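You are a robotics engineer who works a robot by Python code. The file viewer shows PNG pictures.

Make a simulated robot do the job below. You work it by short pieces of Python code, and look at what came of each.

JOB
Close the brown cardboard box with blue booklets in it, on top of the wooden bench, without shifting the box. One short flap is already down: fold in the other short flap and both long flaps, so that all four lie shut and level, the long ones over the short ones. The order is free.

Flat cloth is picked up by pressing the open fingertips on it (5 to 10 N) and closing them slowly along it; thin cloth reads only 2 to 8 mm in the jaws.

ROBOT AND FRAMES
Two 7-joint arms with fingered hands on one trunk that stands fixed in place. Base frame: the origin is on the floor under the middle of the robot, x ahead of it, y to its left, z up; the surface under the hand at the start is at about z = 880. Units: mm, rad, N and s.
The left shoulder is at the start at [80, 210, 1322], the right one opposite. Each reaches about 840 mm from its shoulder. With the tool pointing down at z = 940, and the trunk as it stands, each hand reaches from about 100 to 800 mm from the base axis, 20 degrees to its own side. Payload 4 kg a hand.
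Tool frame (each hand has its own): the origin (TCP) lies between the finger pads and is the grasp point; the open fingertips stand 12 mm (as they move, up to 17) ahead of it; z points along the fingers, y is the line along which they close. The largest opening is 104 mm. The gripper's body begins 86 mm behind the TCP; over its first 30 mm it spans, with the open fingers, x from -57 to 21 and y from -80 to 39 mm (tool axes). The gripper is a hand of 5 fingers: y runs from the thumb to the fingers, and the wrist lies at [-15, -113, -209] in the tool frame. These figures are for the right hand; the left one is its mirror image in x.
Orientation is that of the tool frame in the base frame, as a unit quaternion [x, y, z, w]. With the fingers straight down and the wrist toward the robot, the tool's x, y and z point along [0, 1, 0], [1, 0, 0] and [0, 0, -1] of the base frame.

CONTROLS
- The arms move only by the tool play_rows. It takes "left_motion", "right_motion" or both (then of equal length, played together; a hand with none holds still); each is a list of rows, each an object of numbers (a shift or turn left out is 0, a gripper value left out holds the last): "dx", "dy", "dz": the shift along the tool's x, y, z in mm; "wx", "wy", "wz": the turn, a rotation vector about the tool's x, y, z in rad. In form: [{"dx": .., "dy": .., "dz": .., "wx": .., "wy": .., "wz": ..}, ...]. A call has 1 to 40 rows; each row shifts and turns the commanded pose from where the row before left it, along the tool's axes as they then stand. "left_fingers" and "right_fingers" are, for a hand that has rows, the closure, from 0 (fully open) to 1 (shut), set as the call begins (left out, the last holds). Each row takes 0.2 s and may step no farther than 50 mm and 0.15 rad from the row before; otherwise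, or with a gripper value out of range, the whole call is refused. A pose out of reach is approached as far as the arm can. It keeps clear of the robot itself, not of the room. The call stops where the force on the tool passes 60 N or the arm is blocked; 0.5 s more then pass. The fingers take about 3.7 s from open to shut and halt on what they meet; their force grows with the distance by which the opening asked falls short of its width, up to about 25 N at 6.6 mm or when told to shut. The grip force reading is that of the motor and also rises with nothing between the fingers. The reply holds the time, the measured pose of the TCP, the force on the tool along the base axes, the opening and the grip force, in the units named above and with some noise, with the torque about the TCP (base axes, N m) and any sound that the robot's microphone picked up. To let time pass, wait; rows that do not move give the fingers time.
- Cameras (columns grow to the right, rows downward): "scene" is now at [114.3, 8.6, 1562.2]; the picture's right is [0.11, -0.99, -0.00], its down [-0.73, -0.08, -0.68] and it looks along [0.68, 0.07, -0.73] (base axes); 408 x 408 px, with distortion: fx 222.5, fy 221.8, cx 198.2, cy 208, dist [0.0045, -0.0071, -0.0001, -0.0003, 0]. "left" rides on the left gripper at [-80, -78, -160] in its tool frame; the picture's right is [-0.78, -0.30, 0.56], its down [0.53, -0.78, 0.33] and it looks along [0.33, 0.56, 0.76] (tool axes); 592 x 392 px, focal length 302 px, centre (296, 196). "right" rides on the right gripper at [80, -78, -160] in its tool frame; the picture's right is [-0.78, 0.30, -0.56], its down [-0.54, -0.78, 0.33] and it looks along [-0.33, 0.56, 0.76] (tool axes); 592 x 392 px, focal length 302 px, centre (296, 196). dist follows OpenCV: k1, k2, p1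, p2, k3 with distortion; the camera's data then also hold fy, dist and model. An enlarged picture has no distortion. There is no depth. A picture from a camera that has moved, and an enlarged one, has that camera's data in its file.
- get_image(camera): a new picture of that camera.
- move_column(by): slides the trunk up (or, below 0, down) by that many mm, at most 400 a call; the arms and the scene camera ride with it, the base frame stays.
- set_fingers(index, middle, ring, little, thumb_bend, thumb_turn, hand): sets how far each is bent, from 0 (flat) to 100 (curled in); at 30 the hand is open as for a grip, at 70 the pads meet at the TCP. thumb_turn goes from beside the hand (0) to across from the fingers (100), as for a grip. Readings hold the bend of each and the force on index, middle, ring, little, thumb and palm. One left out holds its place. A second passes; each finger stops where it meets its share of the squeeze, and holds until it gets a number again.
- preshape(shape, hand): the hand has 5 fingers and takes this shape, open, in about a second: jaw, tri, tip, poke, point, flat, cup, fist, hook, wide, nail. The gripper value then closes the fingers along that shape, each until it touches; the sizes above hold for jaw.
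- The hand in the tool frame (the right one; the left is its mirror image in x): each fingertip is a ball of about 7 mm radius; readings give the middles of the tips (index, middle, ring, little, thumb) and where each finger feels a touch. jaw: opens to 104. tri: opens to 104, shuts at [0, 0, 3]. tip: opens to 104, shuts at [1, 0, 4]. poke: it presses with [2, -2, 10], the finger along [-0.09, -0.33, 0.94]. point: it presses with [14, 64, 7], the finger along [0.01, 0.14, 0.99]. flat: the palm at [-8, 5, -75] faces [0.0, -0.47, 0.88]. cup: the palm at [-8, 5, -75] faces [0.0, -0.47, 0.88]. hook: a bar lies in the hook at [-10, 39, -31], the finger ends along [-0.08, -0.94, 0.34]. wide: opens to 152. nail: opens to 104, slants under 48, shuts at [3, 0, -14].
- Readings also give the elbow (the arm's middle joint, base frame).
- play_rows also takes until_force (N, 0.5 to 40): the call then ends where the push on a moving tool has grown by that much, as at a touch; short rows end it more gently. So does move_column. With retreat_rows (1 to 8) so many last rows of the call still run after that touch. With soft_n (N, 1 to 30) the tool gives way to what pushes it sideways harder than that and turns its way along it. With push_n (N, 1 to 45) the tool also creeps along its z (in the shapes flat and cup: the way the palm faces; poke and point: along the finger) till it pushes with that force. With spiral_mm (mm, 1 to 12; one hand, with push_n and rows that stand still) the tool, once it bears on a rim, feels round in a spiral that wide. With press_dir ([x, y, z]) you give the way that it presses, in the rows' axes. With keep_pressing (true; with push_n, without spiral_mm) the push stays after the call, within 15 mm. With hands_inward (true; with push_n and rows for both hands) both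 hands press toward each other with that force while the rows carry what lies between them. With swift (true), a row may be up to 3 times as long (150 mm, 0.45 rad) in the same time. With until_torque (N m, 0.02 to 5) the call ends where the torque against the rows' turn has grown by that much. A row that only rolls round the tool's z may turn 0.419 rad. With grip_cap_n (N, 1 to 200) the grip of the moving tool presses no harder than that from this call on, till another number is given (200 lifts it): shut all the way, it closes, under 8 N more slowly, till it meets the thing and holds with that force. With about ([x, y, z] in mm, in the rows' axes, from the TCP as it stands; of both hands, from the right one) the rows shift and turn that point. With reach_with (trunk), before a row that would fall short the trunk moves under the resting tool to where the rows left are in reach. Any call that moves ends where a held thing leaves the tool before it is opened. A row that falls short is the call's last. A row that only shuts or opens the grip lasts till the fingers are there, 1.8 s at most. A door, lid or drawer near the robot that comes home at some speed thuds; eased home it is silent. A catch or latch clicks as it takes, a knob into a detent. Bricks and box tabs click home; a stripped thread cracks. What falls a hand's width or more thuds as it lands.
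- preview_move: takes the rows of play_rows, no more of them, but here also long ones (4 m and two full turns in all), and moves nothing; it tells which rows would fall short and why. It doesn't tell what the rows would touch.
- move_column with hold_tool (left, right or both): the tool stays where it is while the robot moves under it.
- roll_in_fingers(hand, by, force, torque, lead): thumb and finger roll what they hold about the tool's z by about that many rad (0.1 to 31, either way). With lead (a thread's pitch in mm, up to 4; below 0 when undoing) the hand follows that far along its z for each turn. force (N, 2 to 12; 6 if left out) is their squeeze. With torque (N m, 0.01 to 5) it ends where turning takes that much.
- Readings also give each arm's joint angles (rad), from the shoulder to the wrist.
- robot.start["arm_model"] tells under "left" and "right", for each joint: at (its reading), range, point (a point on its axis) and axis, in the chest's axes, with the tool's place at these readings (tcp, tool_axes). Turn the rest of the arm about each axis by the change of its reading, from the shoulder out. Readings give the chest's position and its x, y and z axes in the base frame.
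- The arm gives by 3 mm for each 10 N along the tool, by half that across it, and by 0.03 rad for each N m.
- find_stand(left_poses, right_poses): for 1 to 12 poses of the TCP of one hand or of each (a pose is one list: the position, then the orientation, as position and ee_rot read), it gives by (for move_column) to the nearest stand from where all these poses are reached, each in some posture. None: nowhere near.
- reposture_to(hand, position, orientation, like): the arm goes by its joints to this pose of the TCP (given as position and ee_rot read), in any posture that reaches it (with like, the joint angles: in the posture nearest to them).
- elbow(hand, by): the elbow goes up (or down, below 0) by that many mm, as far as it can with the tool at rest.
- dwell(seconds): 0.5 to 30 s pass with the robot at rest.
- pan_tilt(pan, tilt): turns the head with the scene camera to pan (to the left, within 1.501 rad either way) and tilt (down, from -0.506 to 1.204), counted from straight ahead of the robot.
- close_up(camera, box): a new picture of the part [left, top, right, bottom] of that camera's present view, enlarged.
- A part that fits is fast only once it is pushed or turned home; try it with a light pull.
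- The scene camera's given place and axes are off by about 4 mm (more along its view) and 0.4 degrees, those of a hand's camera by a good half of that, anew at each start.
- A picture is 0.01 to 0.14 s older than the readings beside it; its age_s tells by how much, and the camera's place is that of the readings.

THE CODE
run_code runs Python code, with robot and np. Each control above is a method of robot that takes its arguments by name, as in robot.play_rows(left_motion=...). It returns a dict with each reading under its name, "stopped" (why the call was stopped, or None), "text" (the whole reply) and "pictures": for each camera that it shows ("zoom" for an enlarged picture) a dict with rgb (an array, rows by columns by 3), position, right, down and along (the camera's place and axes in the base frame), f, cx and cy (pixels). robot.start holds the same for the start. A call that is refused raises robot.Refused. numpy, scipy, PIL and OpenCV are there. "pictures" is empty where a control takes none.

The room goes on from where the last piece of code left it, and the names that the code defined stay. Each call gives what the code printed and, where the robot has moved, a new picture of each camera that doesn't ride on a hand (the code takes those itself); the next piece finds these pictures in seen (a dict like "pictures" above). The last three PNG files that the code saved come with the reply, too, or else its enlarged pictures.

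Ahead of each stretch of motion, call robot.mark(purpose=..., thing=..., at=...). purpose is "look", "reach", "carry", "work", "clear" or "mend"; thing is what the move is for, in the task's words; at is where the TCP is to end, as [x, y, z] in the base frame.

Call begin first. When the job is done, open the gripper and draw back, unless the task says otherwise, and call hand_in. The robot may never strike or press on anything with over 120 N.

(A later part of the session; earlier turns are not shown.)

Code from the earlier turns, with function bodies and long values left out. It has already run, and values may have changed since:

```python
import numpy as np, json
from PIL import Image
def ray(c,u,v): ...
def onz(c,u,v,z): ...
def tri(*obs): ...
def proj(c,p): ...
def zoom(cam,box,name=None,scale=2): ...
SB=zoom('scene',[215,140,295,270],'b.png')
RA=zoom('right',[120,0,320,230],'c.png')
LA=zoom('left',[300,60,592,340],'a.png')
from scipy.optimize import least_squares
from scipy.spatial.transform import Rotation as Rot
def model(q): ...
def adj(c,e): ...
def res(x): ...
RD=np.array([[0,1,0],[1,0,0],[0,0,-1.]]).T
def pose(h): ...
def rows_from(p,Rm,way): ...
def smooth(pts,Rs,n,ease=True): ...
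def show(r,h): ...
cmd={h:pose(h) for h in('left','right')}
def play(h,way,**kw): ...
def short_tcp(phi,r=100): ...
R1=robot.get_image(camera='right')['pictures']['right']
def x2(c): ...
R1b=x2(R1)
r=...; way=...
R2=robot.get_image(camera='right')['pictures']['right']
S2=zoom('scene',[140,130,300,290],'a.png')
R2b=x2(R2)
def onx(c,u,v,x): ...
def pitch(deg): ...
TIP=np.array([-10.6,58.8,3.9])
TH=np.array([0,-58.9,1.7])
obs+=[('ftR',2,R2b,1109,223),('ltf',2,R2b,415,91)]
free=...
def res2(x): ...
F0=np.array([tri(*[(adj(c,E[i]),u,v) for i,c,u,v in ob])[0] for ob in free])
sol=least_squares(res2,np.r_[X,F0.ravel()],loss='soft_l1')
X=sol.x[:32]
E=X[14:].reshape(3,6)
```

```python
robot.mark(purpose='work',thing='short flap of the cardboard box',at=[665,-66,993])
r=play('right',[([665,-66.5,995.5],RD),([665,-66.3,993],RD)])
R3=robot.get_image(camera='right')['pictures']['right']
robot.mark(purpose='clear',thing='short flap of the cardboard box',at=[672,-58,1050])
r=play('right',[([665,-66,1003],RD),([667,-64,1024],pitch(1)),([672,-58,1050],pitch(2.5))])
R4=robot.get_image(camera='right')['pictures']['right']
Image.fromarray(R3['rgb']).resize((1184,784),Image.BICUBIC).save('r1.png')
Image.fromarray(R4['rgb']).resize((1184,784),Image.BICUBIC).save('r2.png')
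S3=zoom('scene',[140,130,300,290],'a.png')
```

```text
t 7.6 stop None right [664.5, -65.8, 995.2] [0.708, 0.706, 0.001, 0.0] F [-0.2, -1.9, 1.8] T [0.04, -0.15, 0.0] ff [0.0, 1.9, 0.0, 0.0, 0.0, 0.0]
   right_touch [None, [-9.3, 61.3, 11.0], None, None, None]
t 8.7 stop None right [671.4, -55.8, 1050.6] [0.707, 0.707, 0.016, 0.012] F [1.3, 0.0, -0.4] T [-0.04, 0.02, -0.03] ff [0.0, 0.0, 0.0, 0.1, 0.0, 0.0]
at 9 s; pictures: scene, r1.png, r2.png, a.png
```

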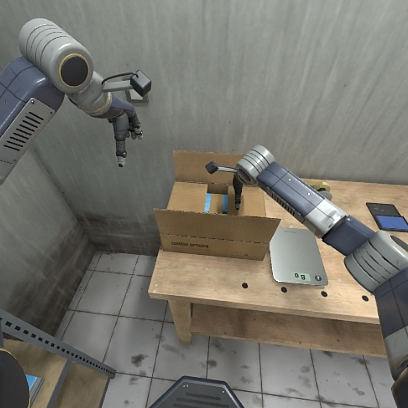

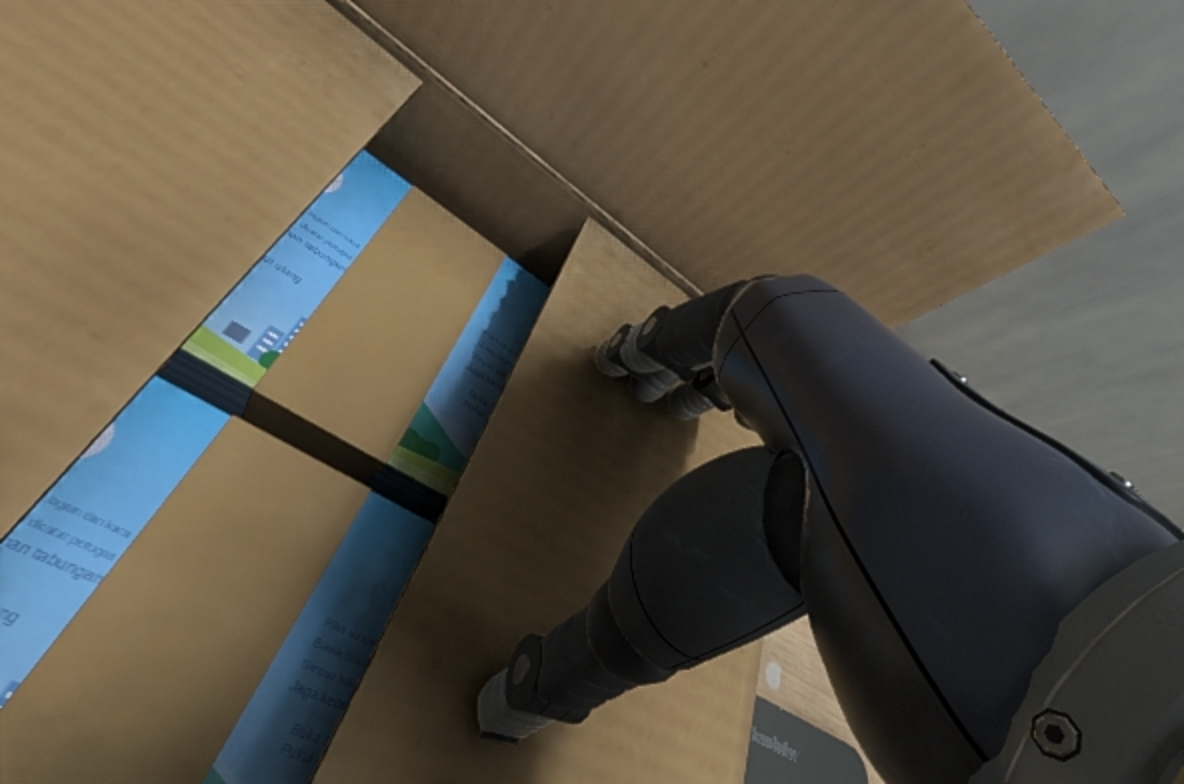

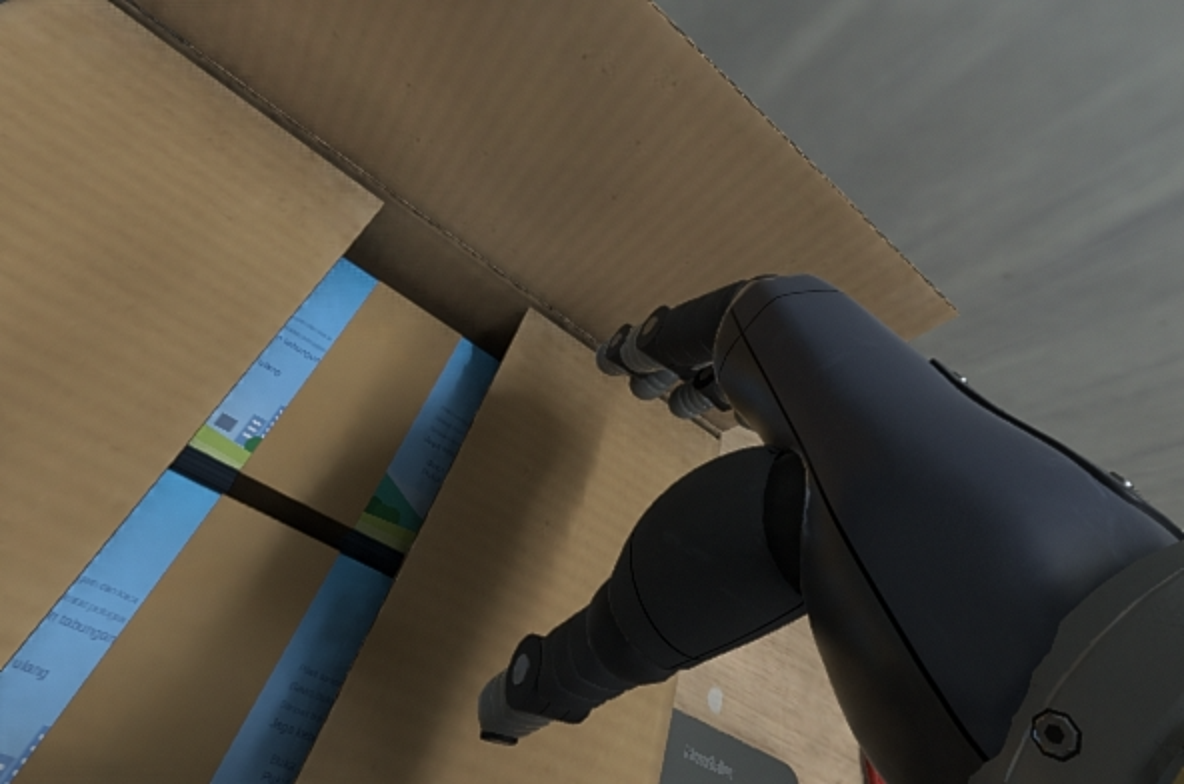

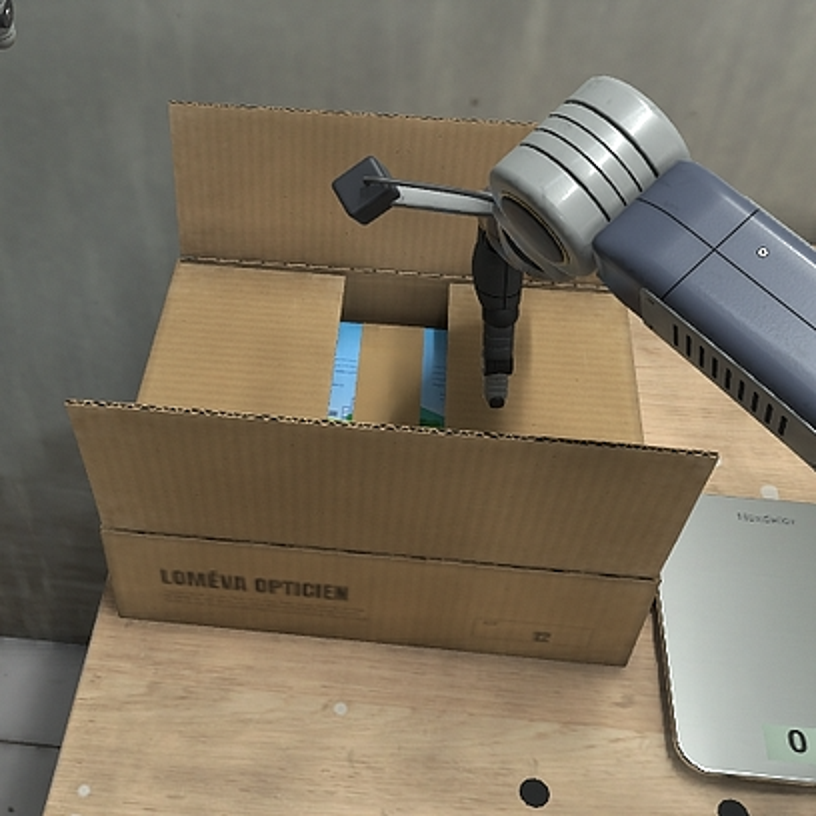

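```python
def at_tip(c,Q,t=TIP): return (np.array(c,float)-Q@t,Q)
def far_c(phi,r):
    a=np.radians(phi)
    c=np.array([790,989])+r*np.array([-np.sin(a),np.cos(a)])+9*np.array([np.cos(a),np.sin(a)])
    return np.array([c[0],0,c[1]])
p,Rm=cmd['right'];c0=p+Rm@TIP
wa=[at_tip(c,Q) for c,Q in smooth([c0,[760,-30,1122],[797,-8,1147],[824,0,1128],[824,0,1093]],[Rm,pitch(8),pitch(11),pitch(11),pitch(10)],11)]
phis=[-6,2,11,20,29,38,47,56,65,73,80,85,88]
wb=[at_tip(far_c(a,np.interp(a,[0,90],[102,80])),pitch(np.interp(a,[0,80],[10,0]))) for a in phis]
for q,Q in wa+wb: print((q+Q@TIP).round(0),end=' ')
pv=robot.preview_move(right_motion=rows_from(p,Rm,wa+wb))['text'];print(pv)
if pv.startswith('every row'):
    robot.mark(purpose='reach',thing='far long flap of the cardboard box',at=[float(v) for v in wa[-1][0]])
    r=play('right',wa)
    R5=robot.get_image(camera='right')['pictures']['right']
    Image.fromarray(R5['rgb']).resize((1184,784),Image.BICUBIC).save('r1.png')
    if r['stopped'] is None and max(r['right_finger forces'])<0.6:
        robot.mark(purpose='work',thing='far long flap of the cardboard box',at=[float(v) for v in wb[-1][0]])
        r=play('right',wb)
        R6=robot.get_image(camera='right')['pictures']['right']
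        Image.fromarray(R6['rgb']).resize((1184,784),Image.BICUBIC).save('r2.png')
    S4=zoom('scene',[140,130,300,290],'a.png')
```

```text
[ 733.  -65. 1057.] [ 736.  -59. 1069.] [ 741.  -50. 1085.] [ 749.  -40. 1104.] [ 761.  -29. 1124.] [ 779.  -17. 1142.] [ 800.   -7. 1146.] [ 820.   -1. 1135.] [ 827.    1. 1118.] [ 826.    0. 1103.] [ 824.    0. 1093.] [ 810.    0. 1090.] [ 795.    0. 1091.] [ 780.    0. 1088.] [ 765.    0. 1083.] [ 752.    0. 1076.] [ 740.    0. 1068.] [ 730.    0. 1057.] [ 722.    0. 1046.] [ 716.    0. 1034.] [ 712.    0. 1022.] [ 710.    0. 1012.] [ 710.    0. 1005.] [ 710.    0. 1001.] every row is in reach
right fingertips at the last pose, as now bent (base frame): [[708.0, 18.0, 1002.0], [709.0, 1.0, 1001.0], [709.0, -16.0, 1005.0], [707.0, -32.0, 1024.0], [591.0, 12.0, 1003.0]]
t 11.3 stop None right [765.8, 11.3, 1087.1] [0.704, 0.705, 0.063, 0.064] F [0.7, -0.3, -0.2] T [-0.02, -0.01, 0.02] ff [0.3, 0.0, 0.0, 0.0, 0.1, 0.0]
   right_touch [[8.5, 40.9, -23.7], None, None, None, None]
t 14.2 stop None right [650.3, 13.4, 1004.4] [0.708, 0.706, 0.0, 0.002] F [0.9, -0.4, 0.3] T [-0.02, 0.01, -0.02] ff [0.0, 0.0, 0.1, 0.0, 0.0, 0.0]
at 14 s; pictures: scene, r1.png, r2.png, a.png
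```

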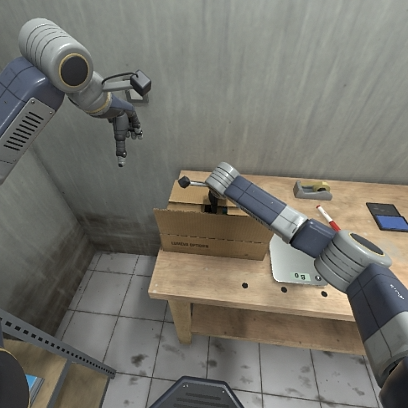

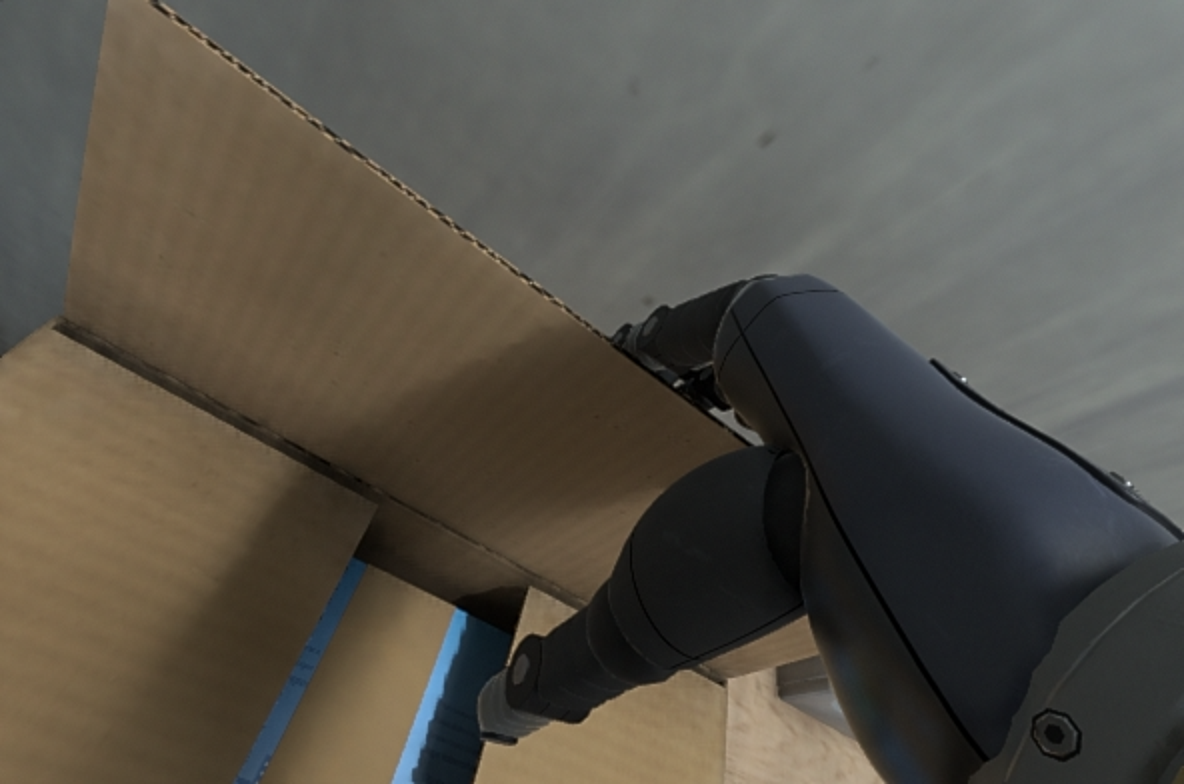

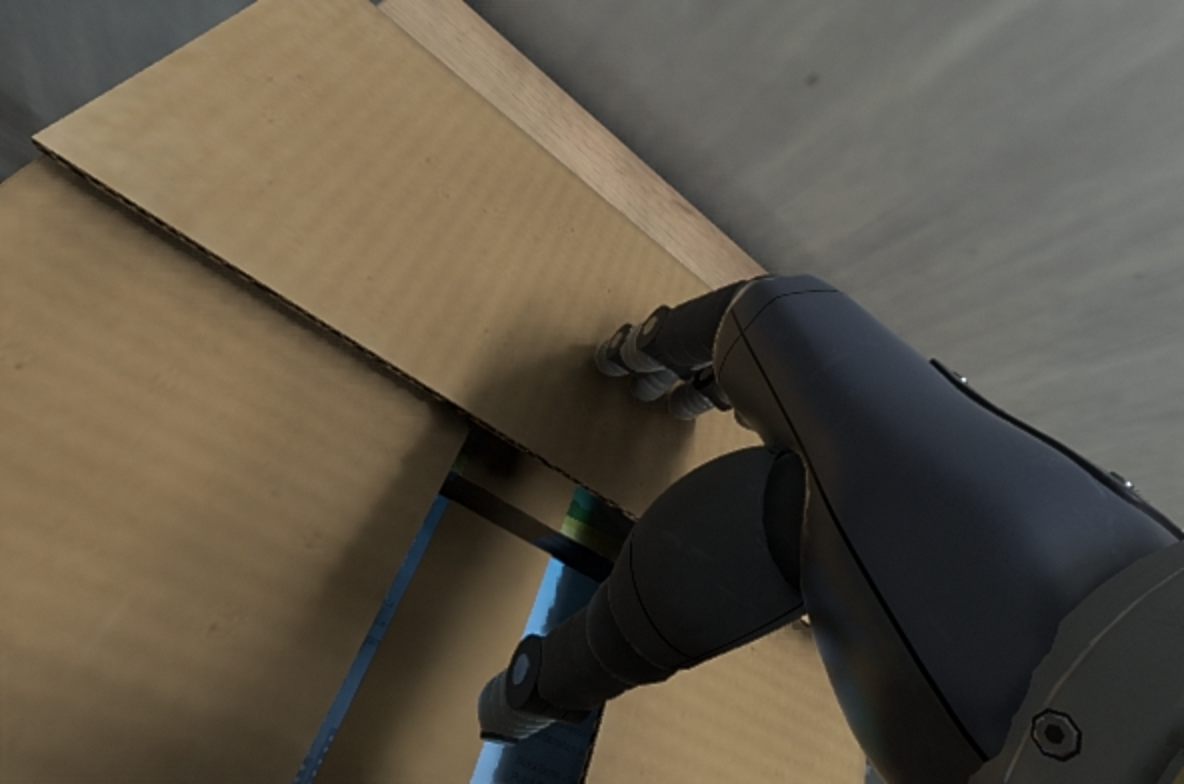

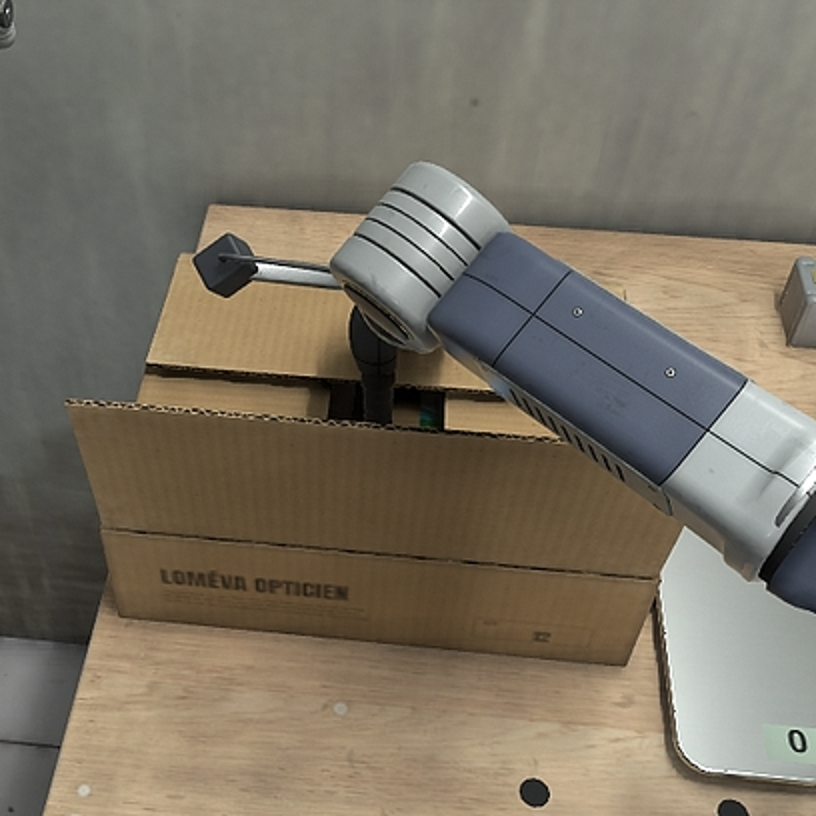

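```python
p,Rm=cmd['right']
robot.mark(purpose='work',thing='far long flap of the cardboard box',at=[float(p[0]),float(p[1]),996])
r=play('right',[(p+[0,0,-d],RD) for d in(3,5.5,7.5,9)],until_force=3)
R7=robot.get_image(camera='right')['pictures']['right']
Image.fromarray(R7['rgb']).resize((1184,784),Image.BICUBIC).save('r1.png')
def near_c(phi,r):
    a=np.radians(phi)
    c=np.array([531,989])+r*np.array([np.sin(a),np.cos(a)])+9*np.array([-np.cos(a),np.sin(a)])
    return np.array([c[0],10,c[1]])
p,Rm=cmd['right'];c0=p+Rm@TH
wc=[at_tip(c,Q,TH) for c,Q in smooth([c0,[584,11,1065],[556,10,1128],[513,10,1149],[480,10,1126],[478,10,1090]],[Rm,pitch(1),pitch(4),pitch(7),pitch(8),pitch(8)],12)]
phis=[-10,-1,9,19,29,38,47,56,65,73,80,85,88]
wd=[at_tip(near_c(a,np.interp(a,[0,90],[102,88])),pitch(np.interp(a,[0,80],[8,2.5])),TH) for a in phis]
for q,Q in wc+wd: print((q+Q@TH).round(0),end=' ')
pv=robot.preview_move(right_motion=rows_from(p,Rm,wc+wd))['text'];print(pv)
if pv.startswith('every row'):
    robot.mark(purpose='reach',thing='near long flap of the cardboard box',at=[float(v) for v in wc[-1][0]])
    r=play('right',wc)
    R8=robot.get_image(camera='right')['pictures']['right']
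    Image.fromarray(R8['rgb']).resize((1184,784),Image.BICUBIC).save('r2.png')
    S5=zoom('scene',[140,130,300,290],'a.png')
```

```text
t 15.6 stop stopped in row 4 (right hand): the force on the tool changed by as much as was asked; the commanded pose now lies on the row's line, as far along as the tool got right [652.3, 12.8, 999.1] [0.709, 0.705, 0.001, 0.002] F [-0.4, 0.3, 0.1] T [0.02, -0.05, -0.01] ff [0.1, 0.7, 0.0, 0.1, 0.0, 0.1]
   right_touch [None, [-6.8, 62.0, 12.3], None, None, None]
[ 592.   13. 1008.] [ 591.   12. 1024.] [ 588.   12. 1045.] [ 583.   11. 1069.] [ 575.   10. 1097.] [ 560.   10. 1123.] [ 537.   10. 1143.] [ 510.   10. 1149.] [ 487.   10. 1136.] [ 477.   10. 1117.] [ 477.   10. 1101.] [ 478.   10. 1090.] [ 504.   10. 1088.] [ 520.   10. 1091.] [ 538.   10. 1090.] [ 555.   10. 1086.] [ 570.   10. 1079.] [ 583.   10. 1070.] [ 594.   10. 1060.] [ 603.   10. 1049.] [ 610.   10. 1036.] [ 615.   10. 1024.] [ 618.   10. 1013.] [ 619.   10. 1006.] [ 619.   10. 1001.] every row is in reach
right fingertips at the last pose, as now bent (base frame): [[735.0, 15.0, 1005.0], [735.0, -2.0, 1004.0], [735.0, -19.0, 1008.0], [732.0, -34.0, 1027.0], [617.0, 9.0, 1002.0]]
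t 18.5 stop None right [534.0, 7.9, 1100.6] [0.705, 0.706, 0.048, 0.045] F [-0.1, -0.2, 0.1] T [0.0, 0.0, 0.0] ff [0.0, 0.1, 0.0, 0.0, 0.0, 0.0]
at 18 s; pictures: scene, r1.png, r2.png, a.png
```

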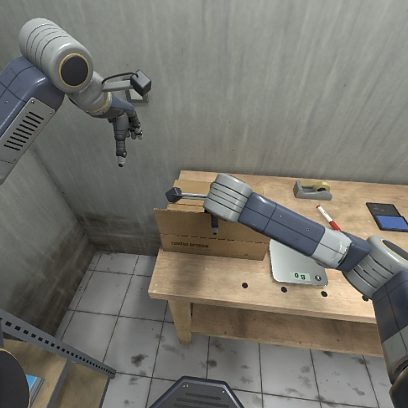

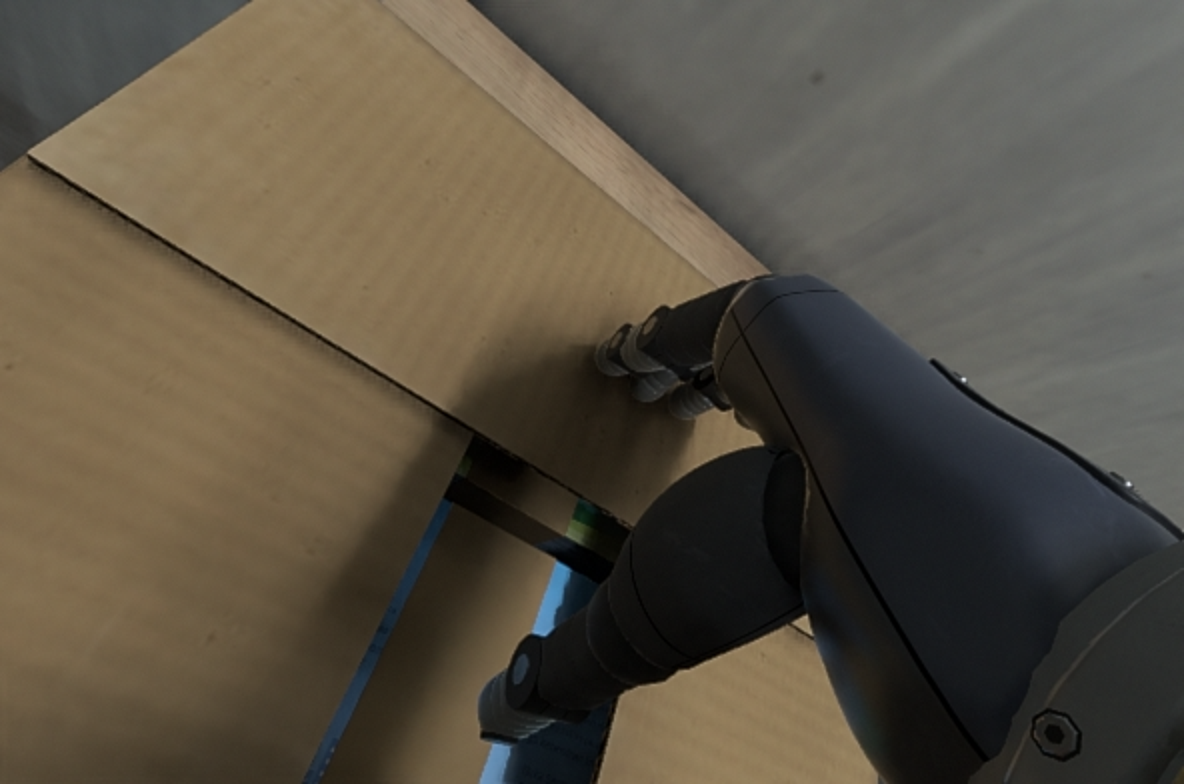

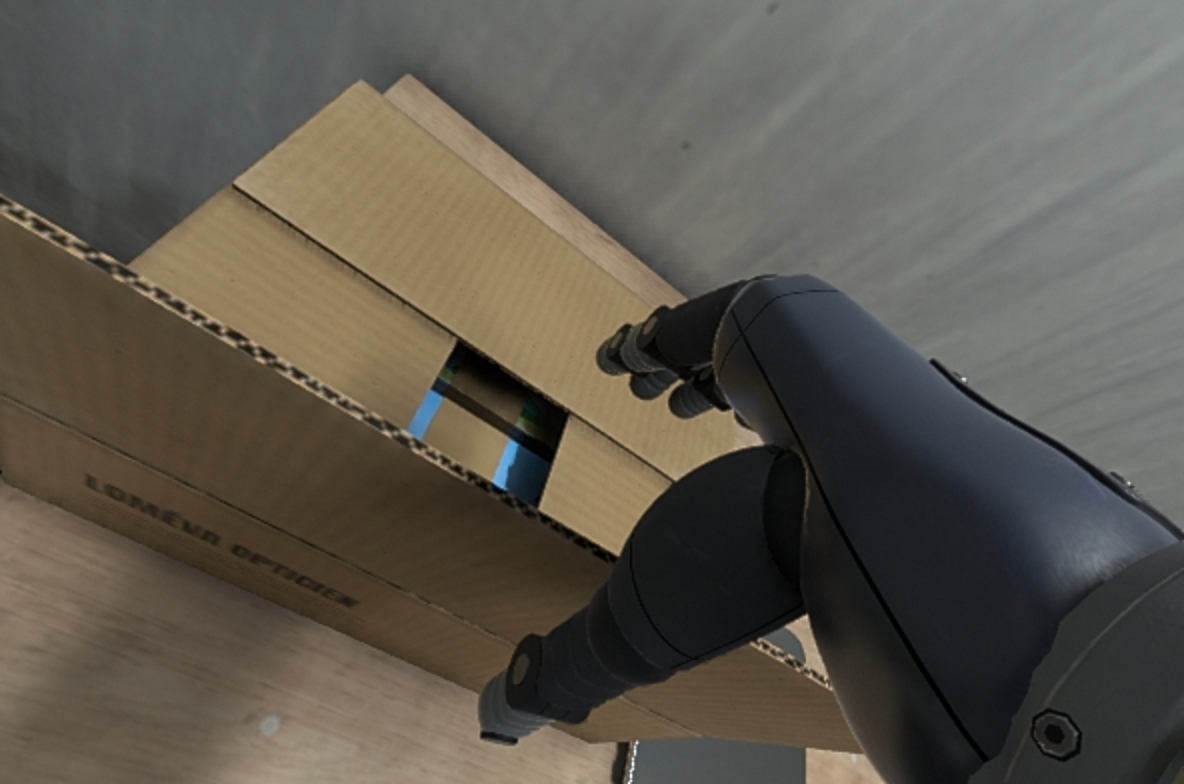

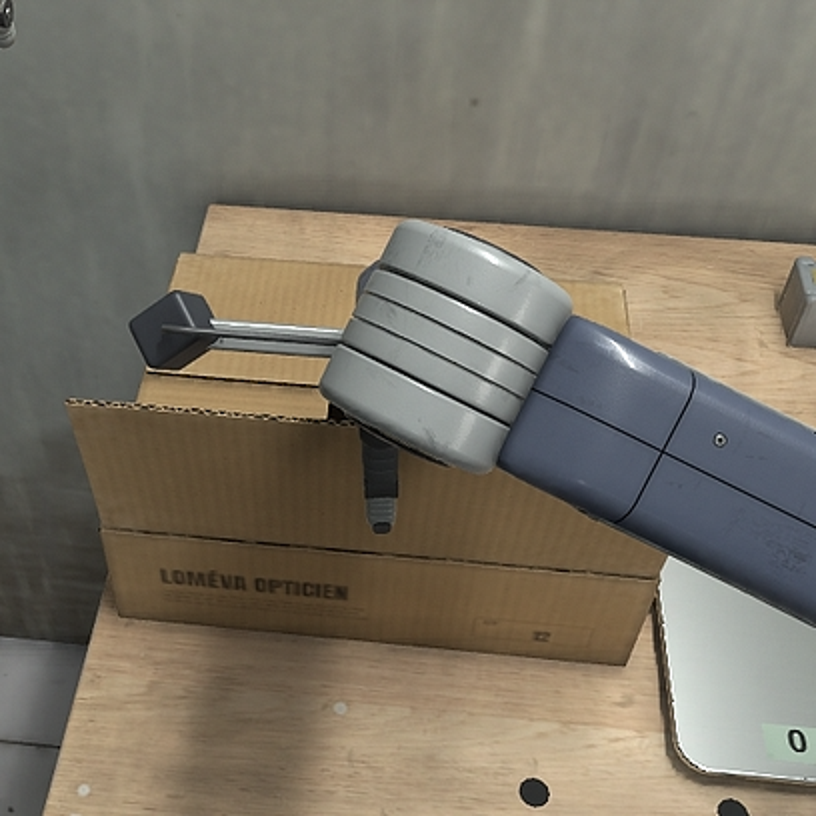

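```python
q=wd[-1][0]
robot.mark(purpose='work',thing='near long flap of the cardboard box',at=[float(q[0]),float(q[1]),float(q[2]-7)])
r=play('right',[at_tip([489,10,1089],pitch(8),TH)]+wd)
if r['stopped'] is None and np.linalg.norm(r['right_contact_force'])<4:
    p,Rm=cmd['right']
    r=play('right',[(p+[0,0,-d],Rm) for d in(3,5.5,7.5,9,10.5)],until_force=3)
R9=robot.get_image(camera='right')['pictures']['right']
Image.fromarray(R9['rgb']).resize((1184,784),Image.BICUBIC).save('r1.png')
S6=zoom('scene',[140,130,300,290],'a.png')
LB=zoom('left',[300,60,592,340],'b.png')
```

```text
t 21.7 stop None right [675.8, 10.1, 1006.5] [0.705, 0.709, 0.012, 0.013] F [0.4, -0.2, 1.1] T [-0.01, 0.01, 0.01] ff [0.0, 0.1, 0.1, 0.1, 0.1, 0.0]
t 22.9 stop None right [675.9, 9.8, 998.8] [0.705, 0.709, 0.012, 0.013] F [0.4, -0.9, 1.8] T [-0.04, 0.19, 0.01] ff [0.0, 0.0, 0.1, 0.0, 2.9, 0.1]
   right_touch [None, None, None, None, [0.2, -59.9, 7.3]]
at 23 s; pictures: scene, r1.png, a.png, b.png
```

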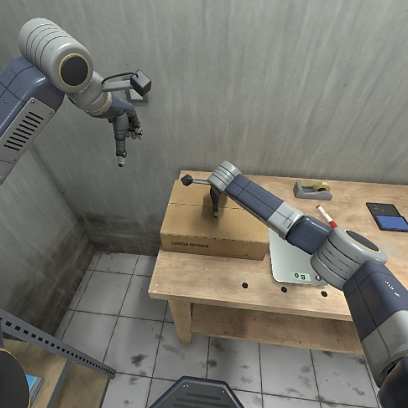

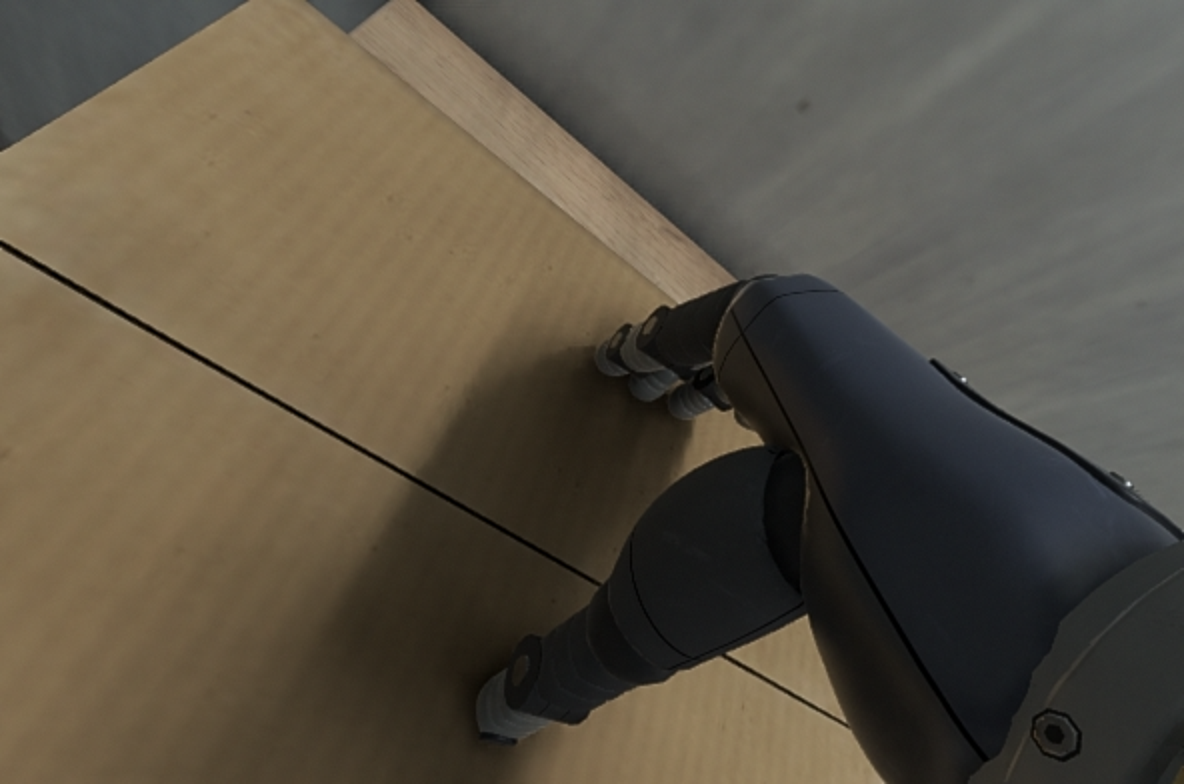

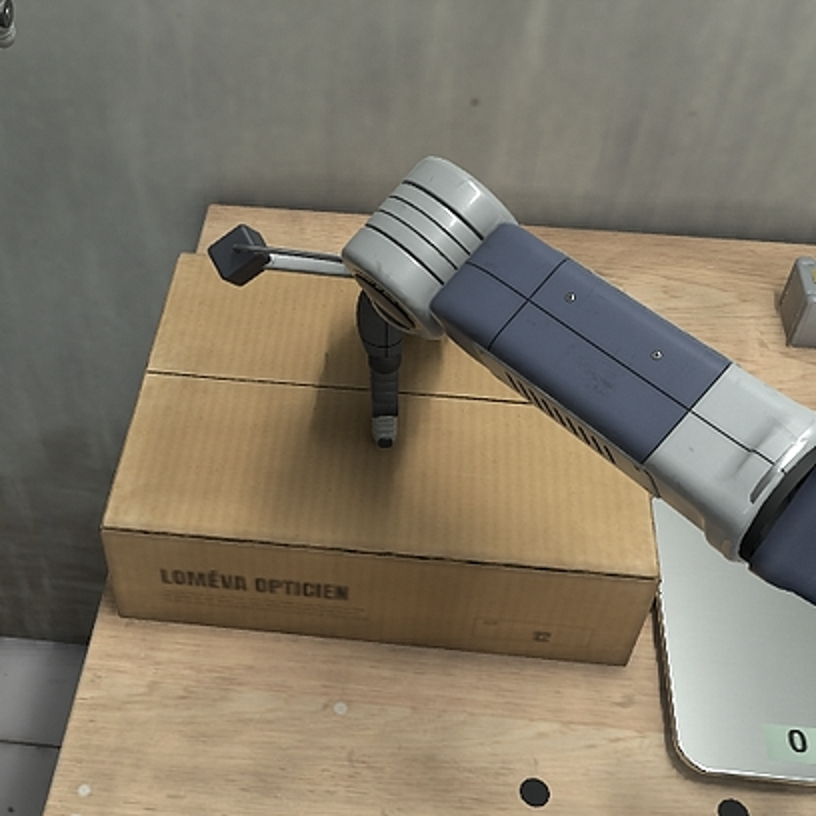

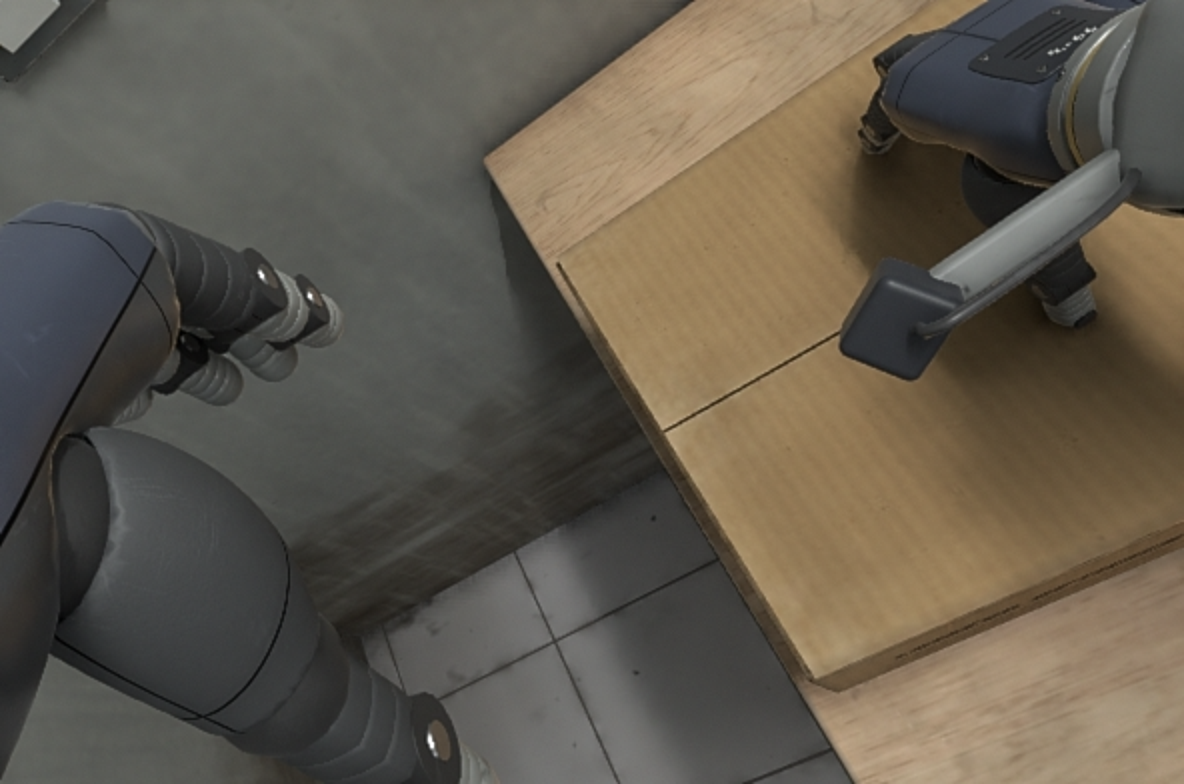

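```python
p,Rm=cmd['right']
we=smooth([p,[668,2,1050],[590,-105,1150],[480,-230,1200]],[Rm,Rm,RD,RD],12)
robot.mark(purpose='clear',thing='closed cardboard box',at=[480,-230,1200])
r=play('right',we)
S7=zoom('scene',[140,130,300,290],'a.png')
RB=zoom('right',[0,0,330,260],'b.png')
LC=zoom('left',[300,60,592,340],'c.png')
```

```text
t 25.9 stop None right [478.4, -230.1, 1199.7] [0.706, 0.709, 0.001, -0.003] F [0.1, 0.0, 0.4] T [-0.03, 0.03, 0.01] ff [0.1, 0.0, 0.1, 0.1, 0.0, 0.1]
at 26 s; pictures: scene, a.png, b.png, c.png
```

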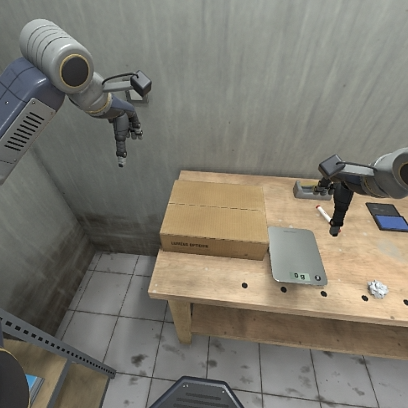

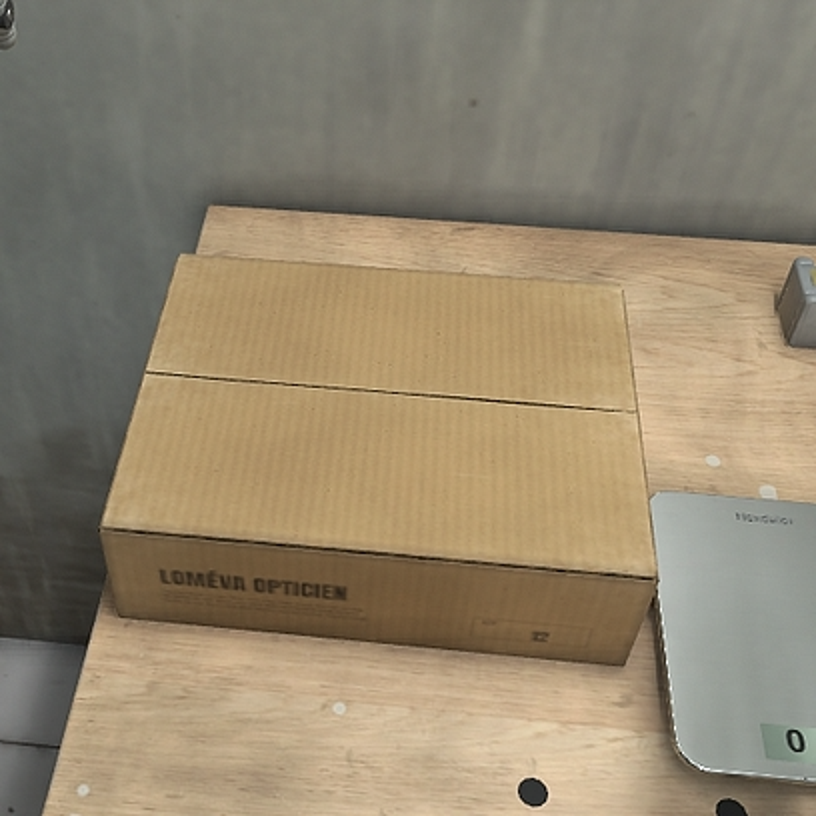

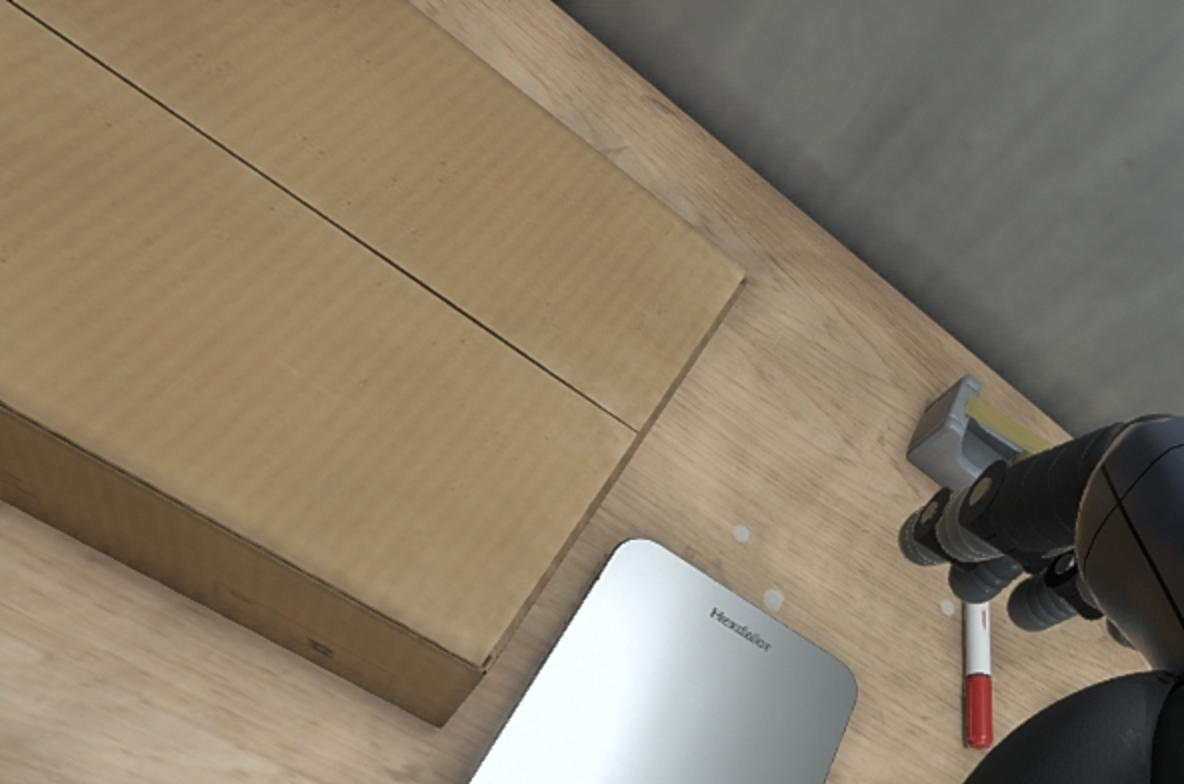

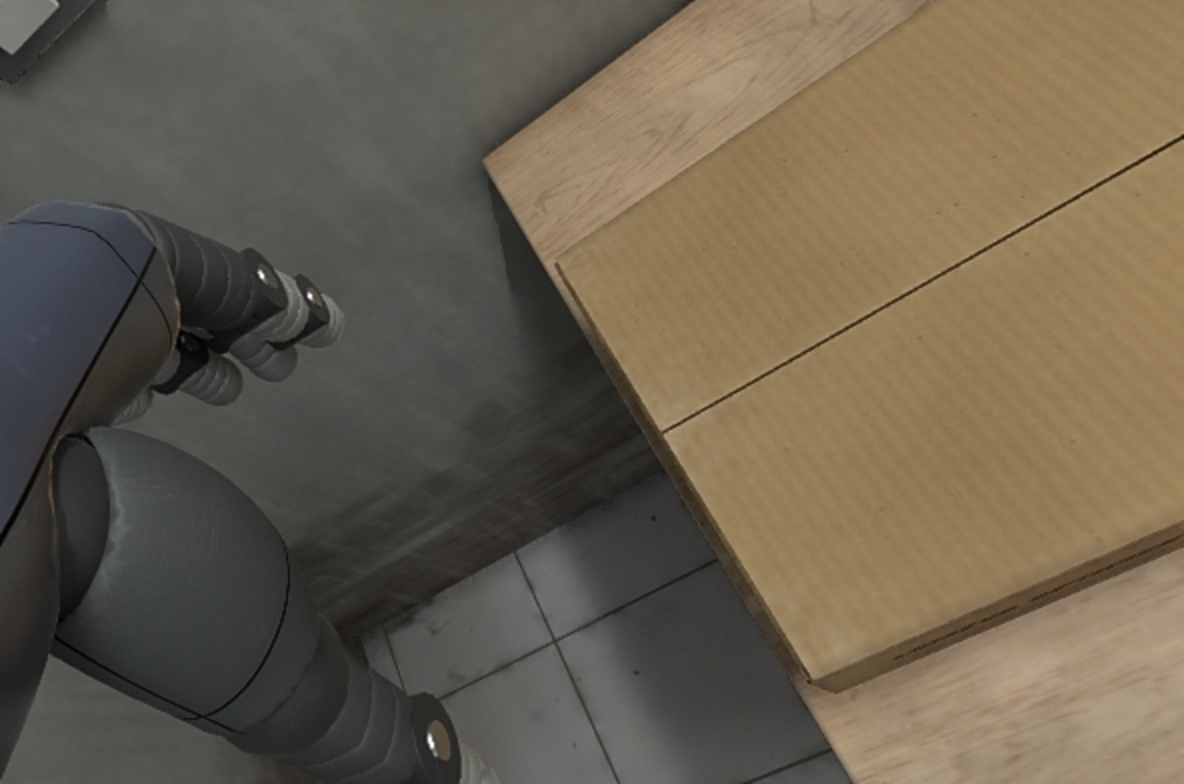

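Request:
hand_in()

```text
Handed in.
```

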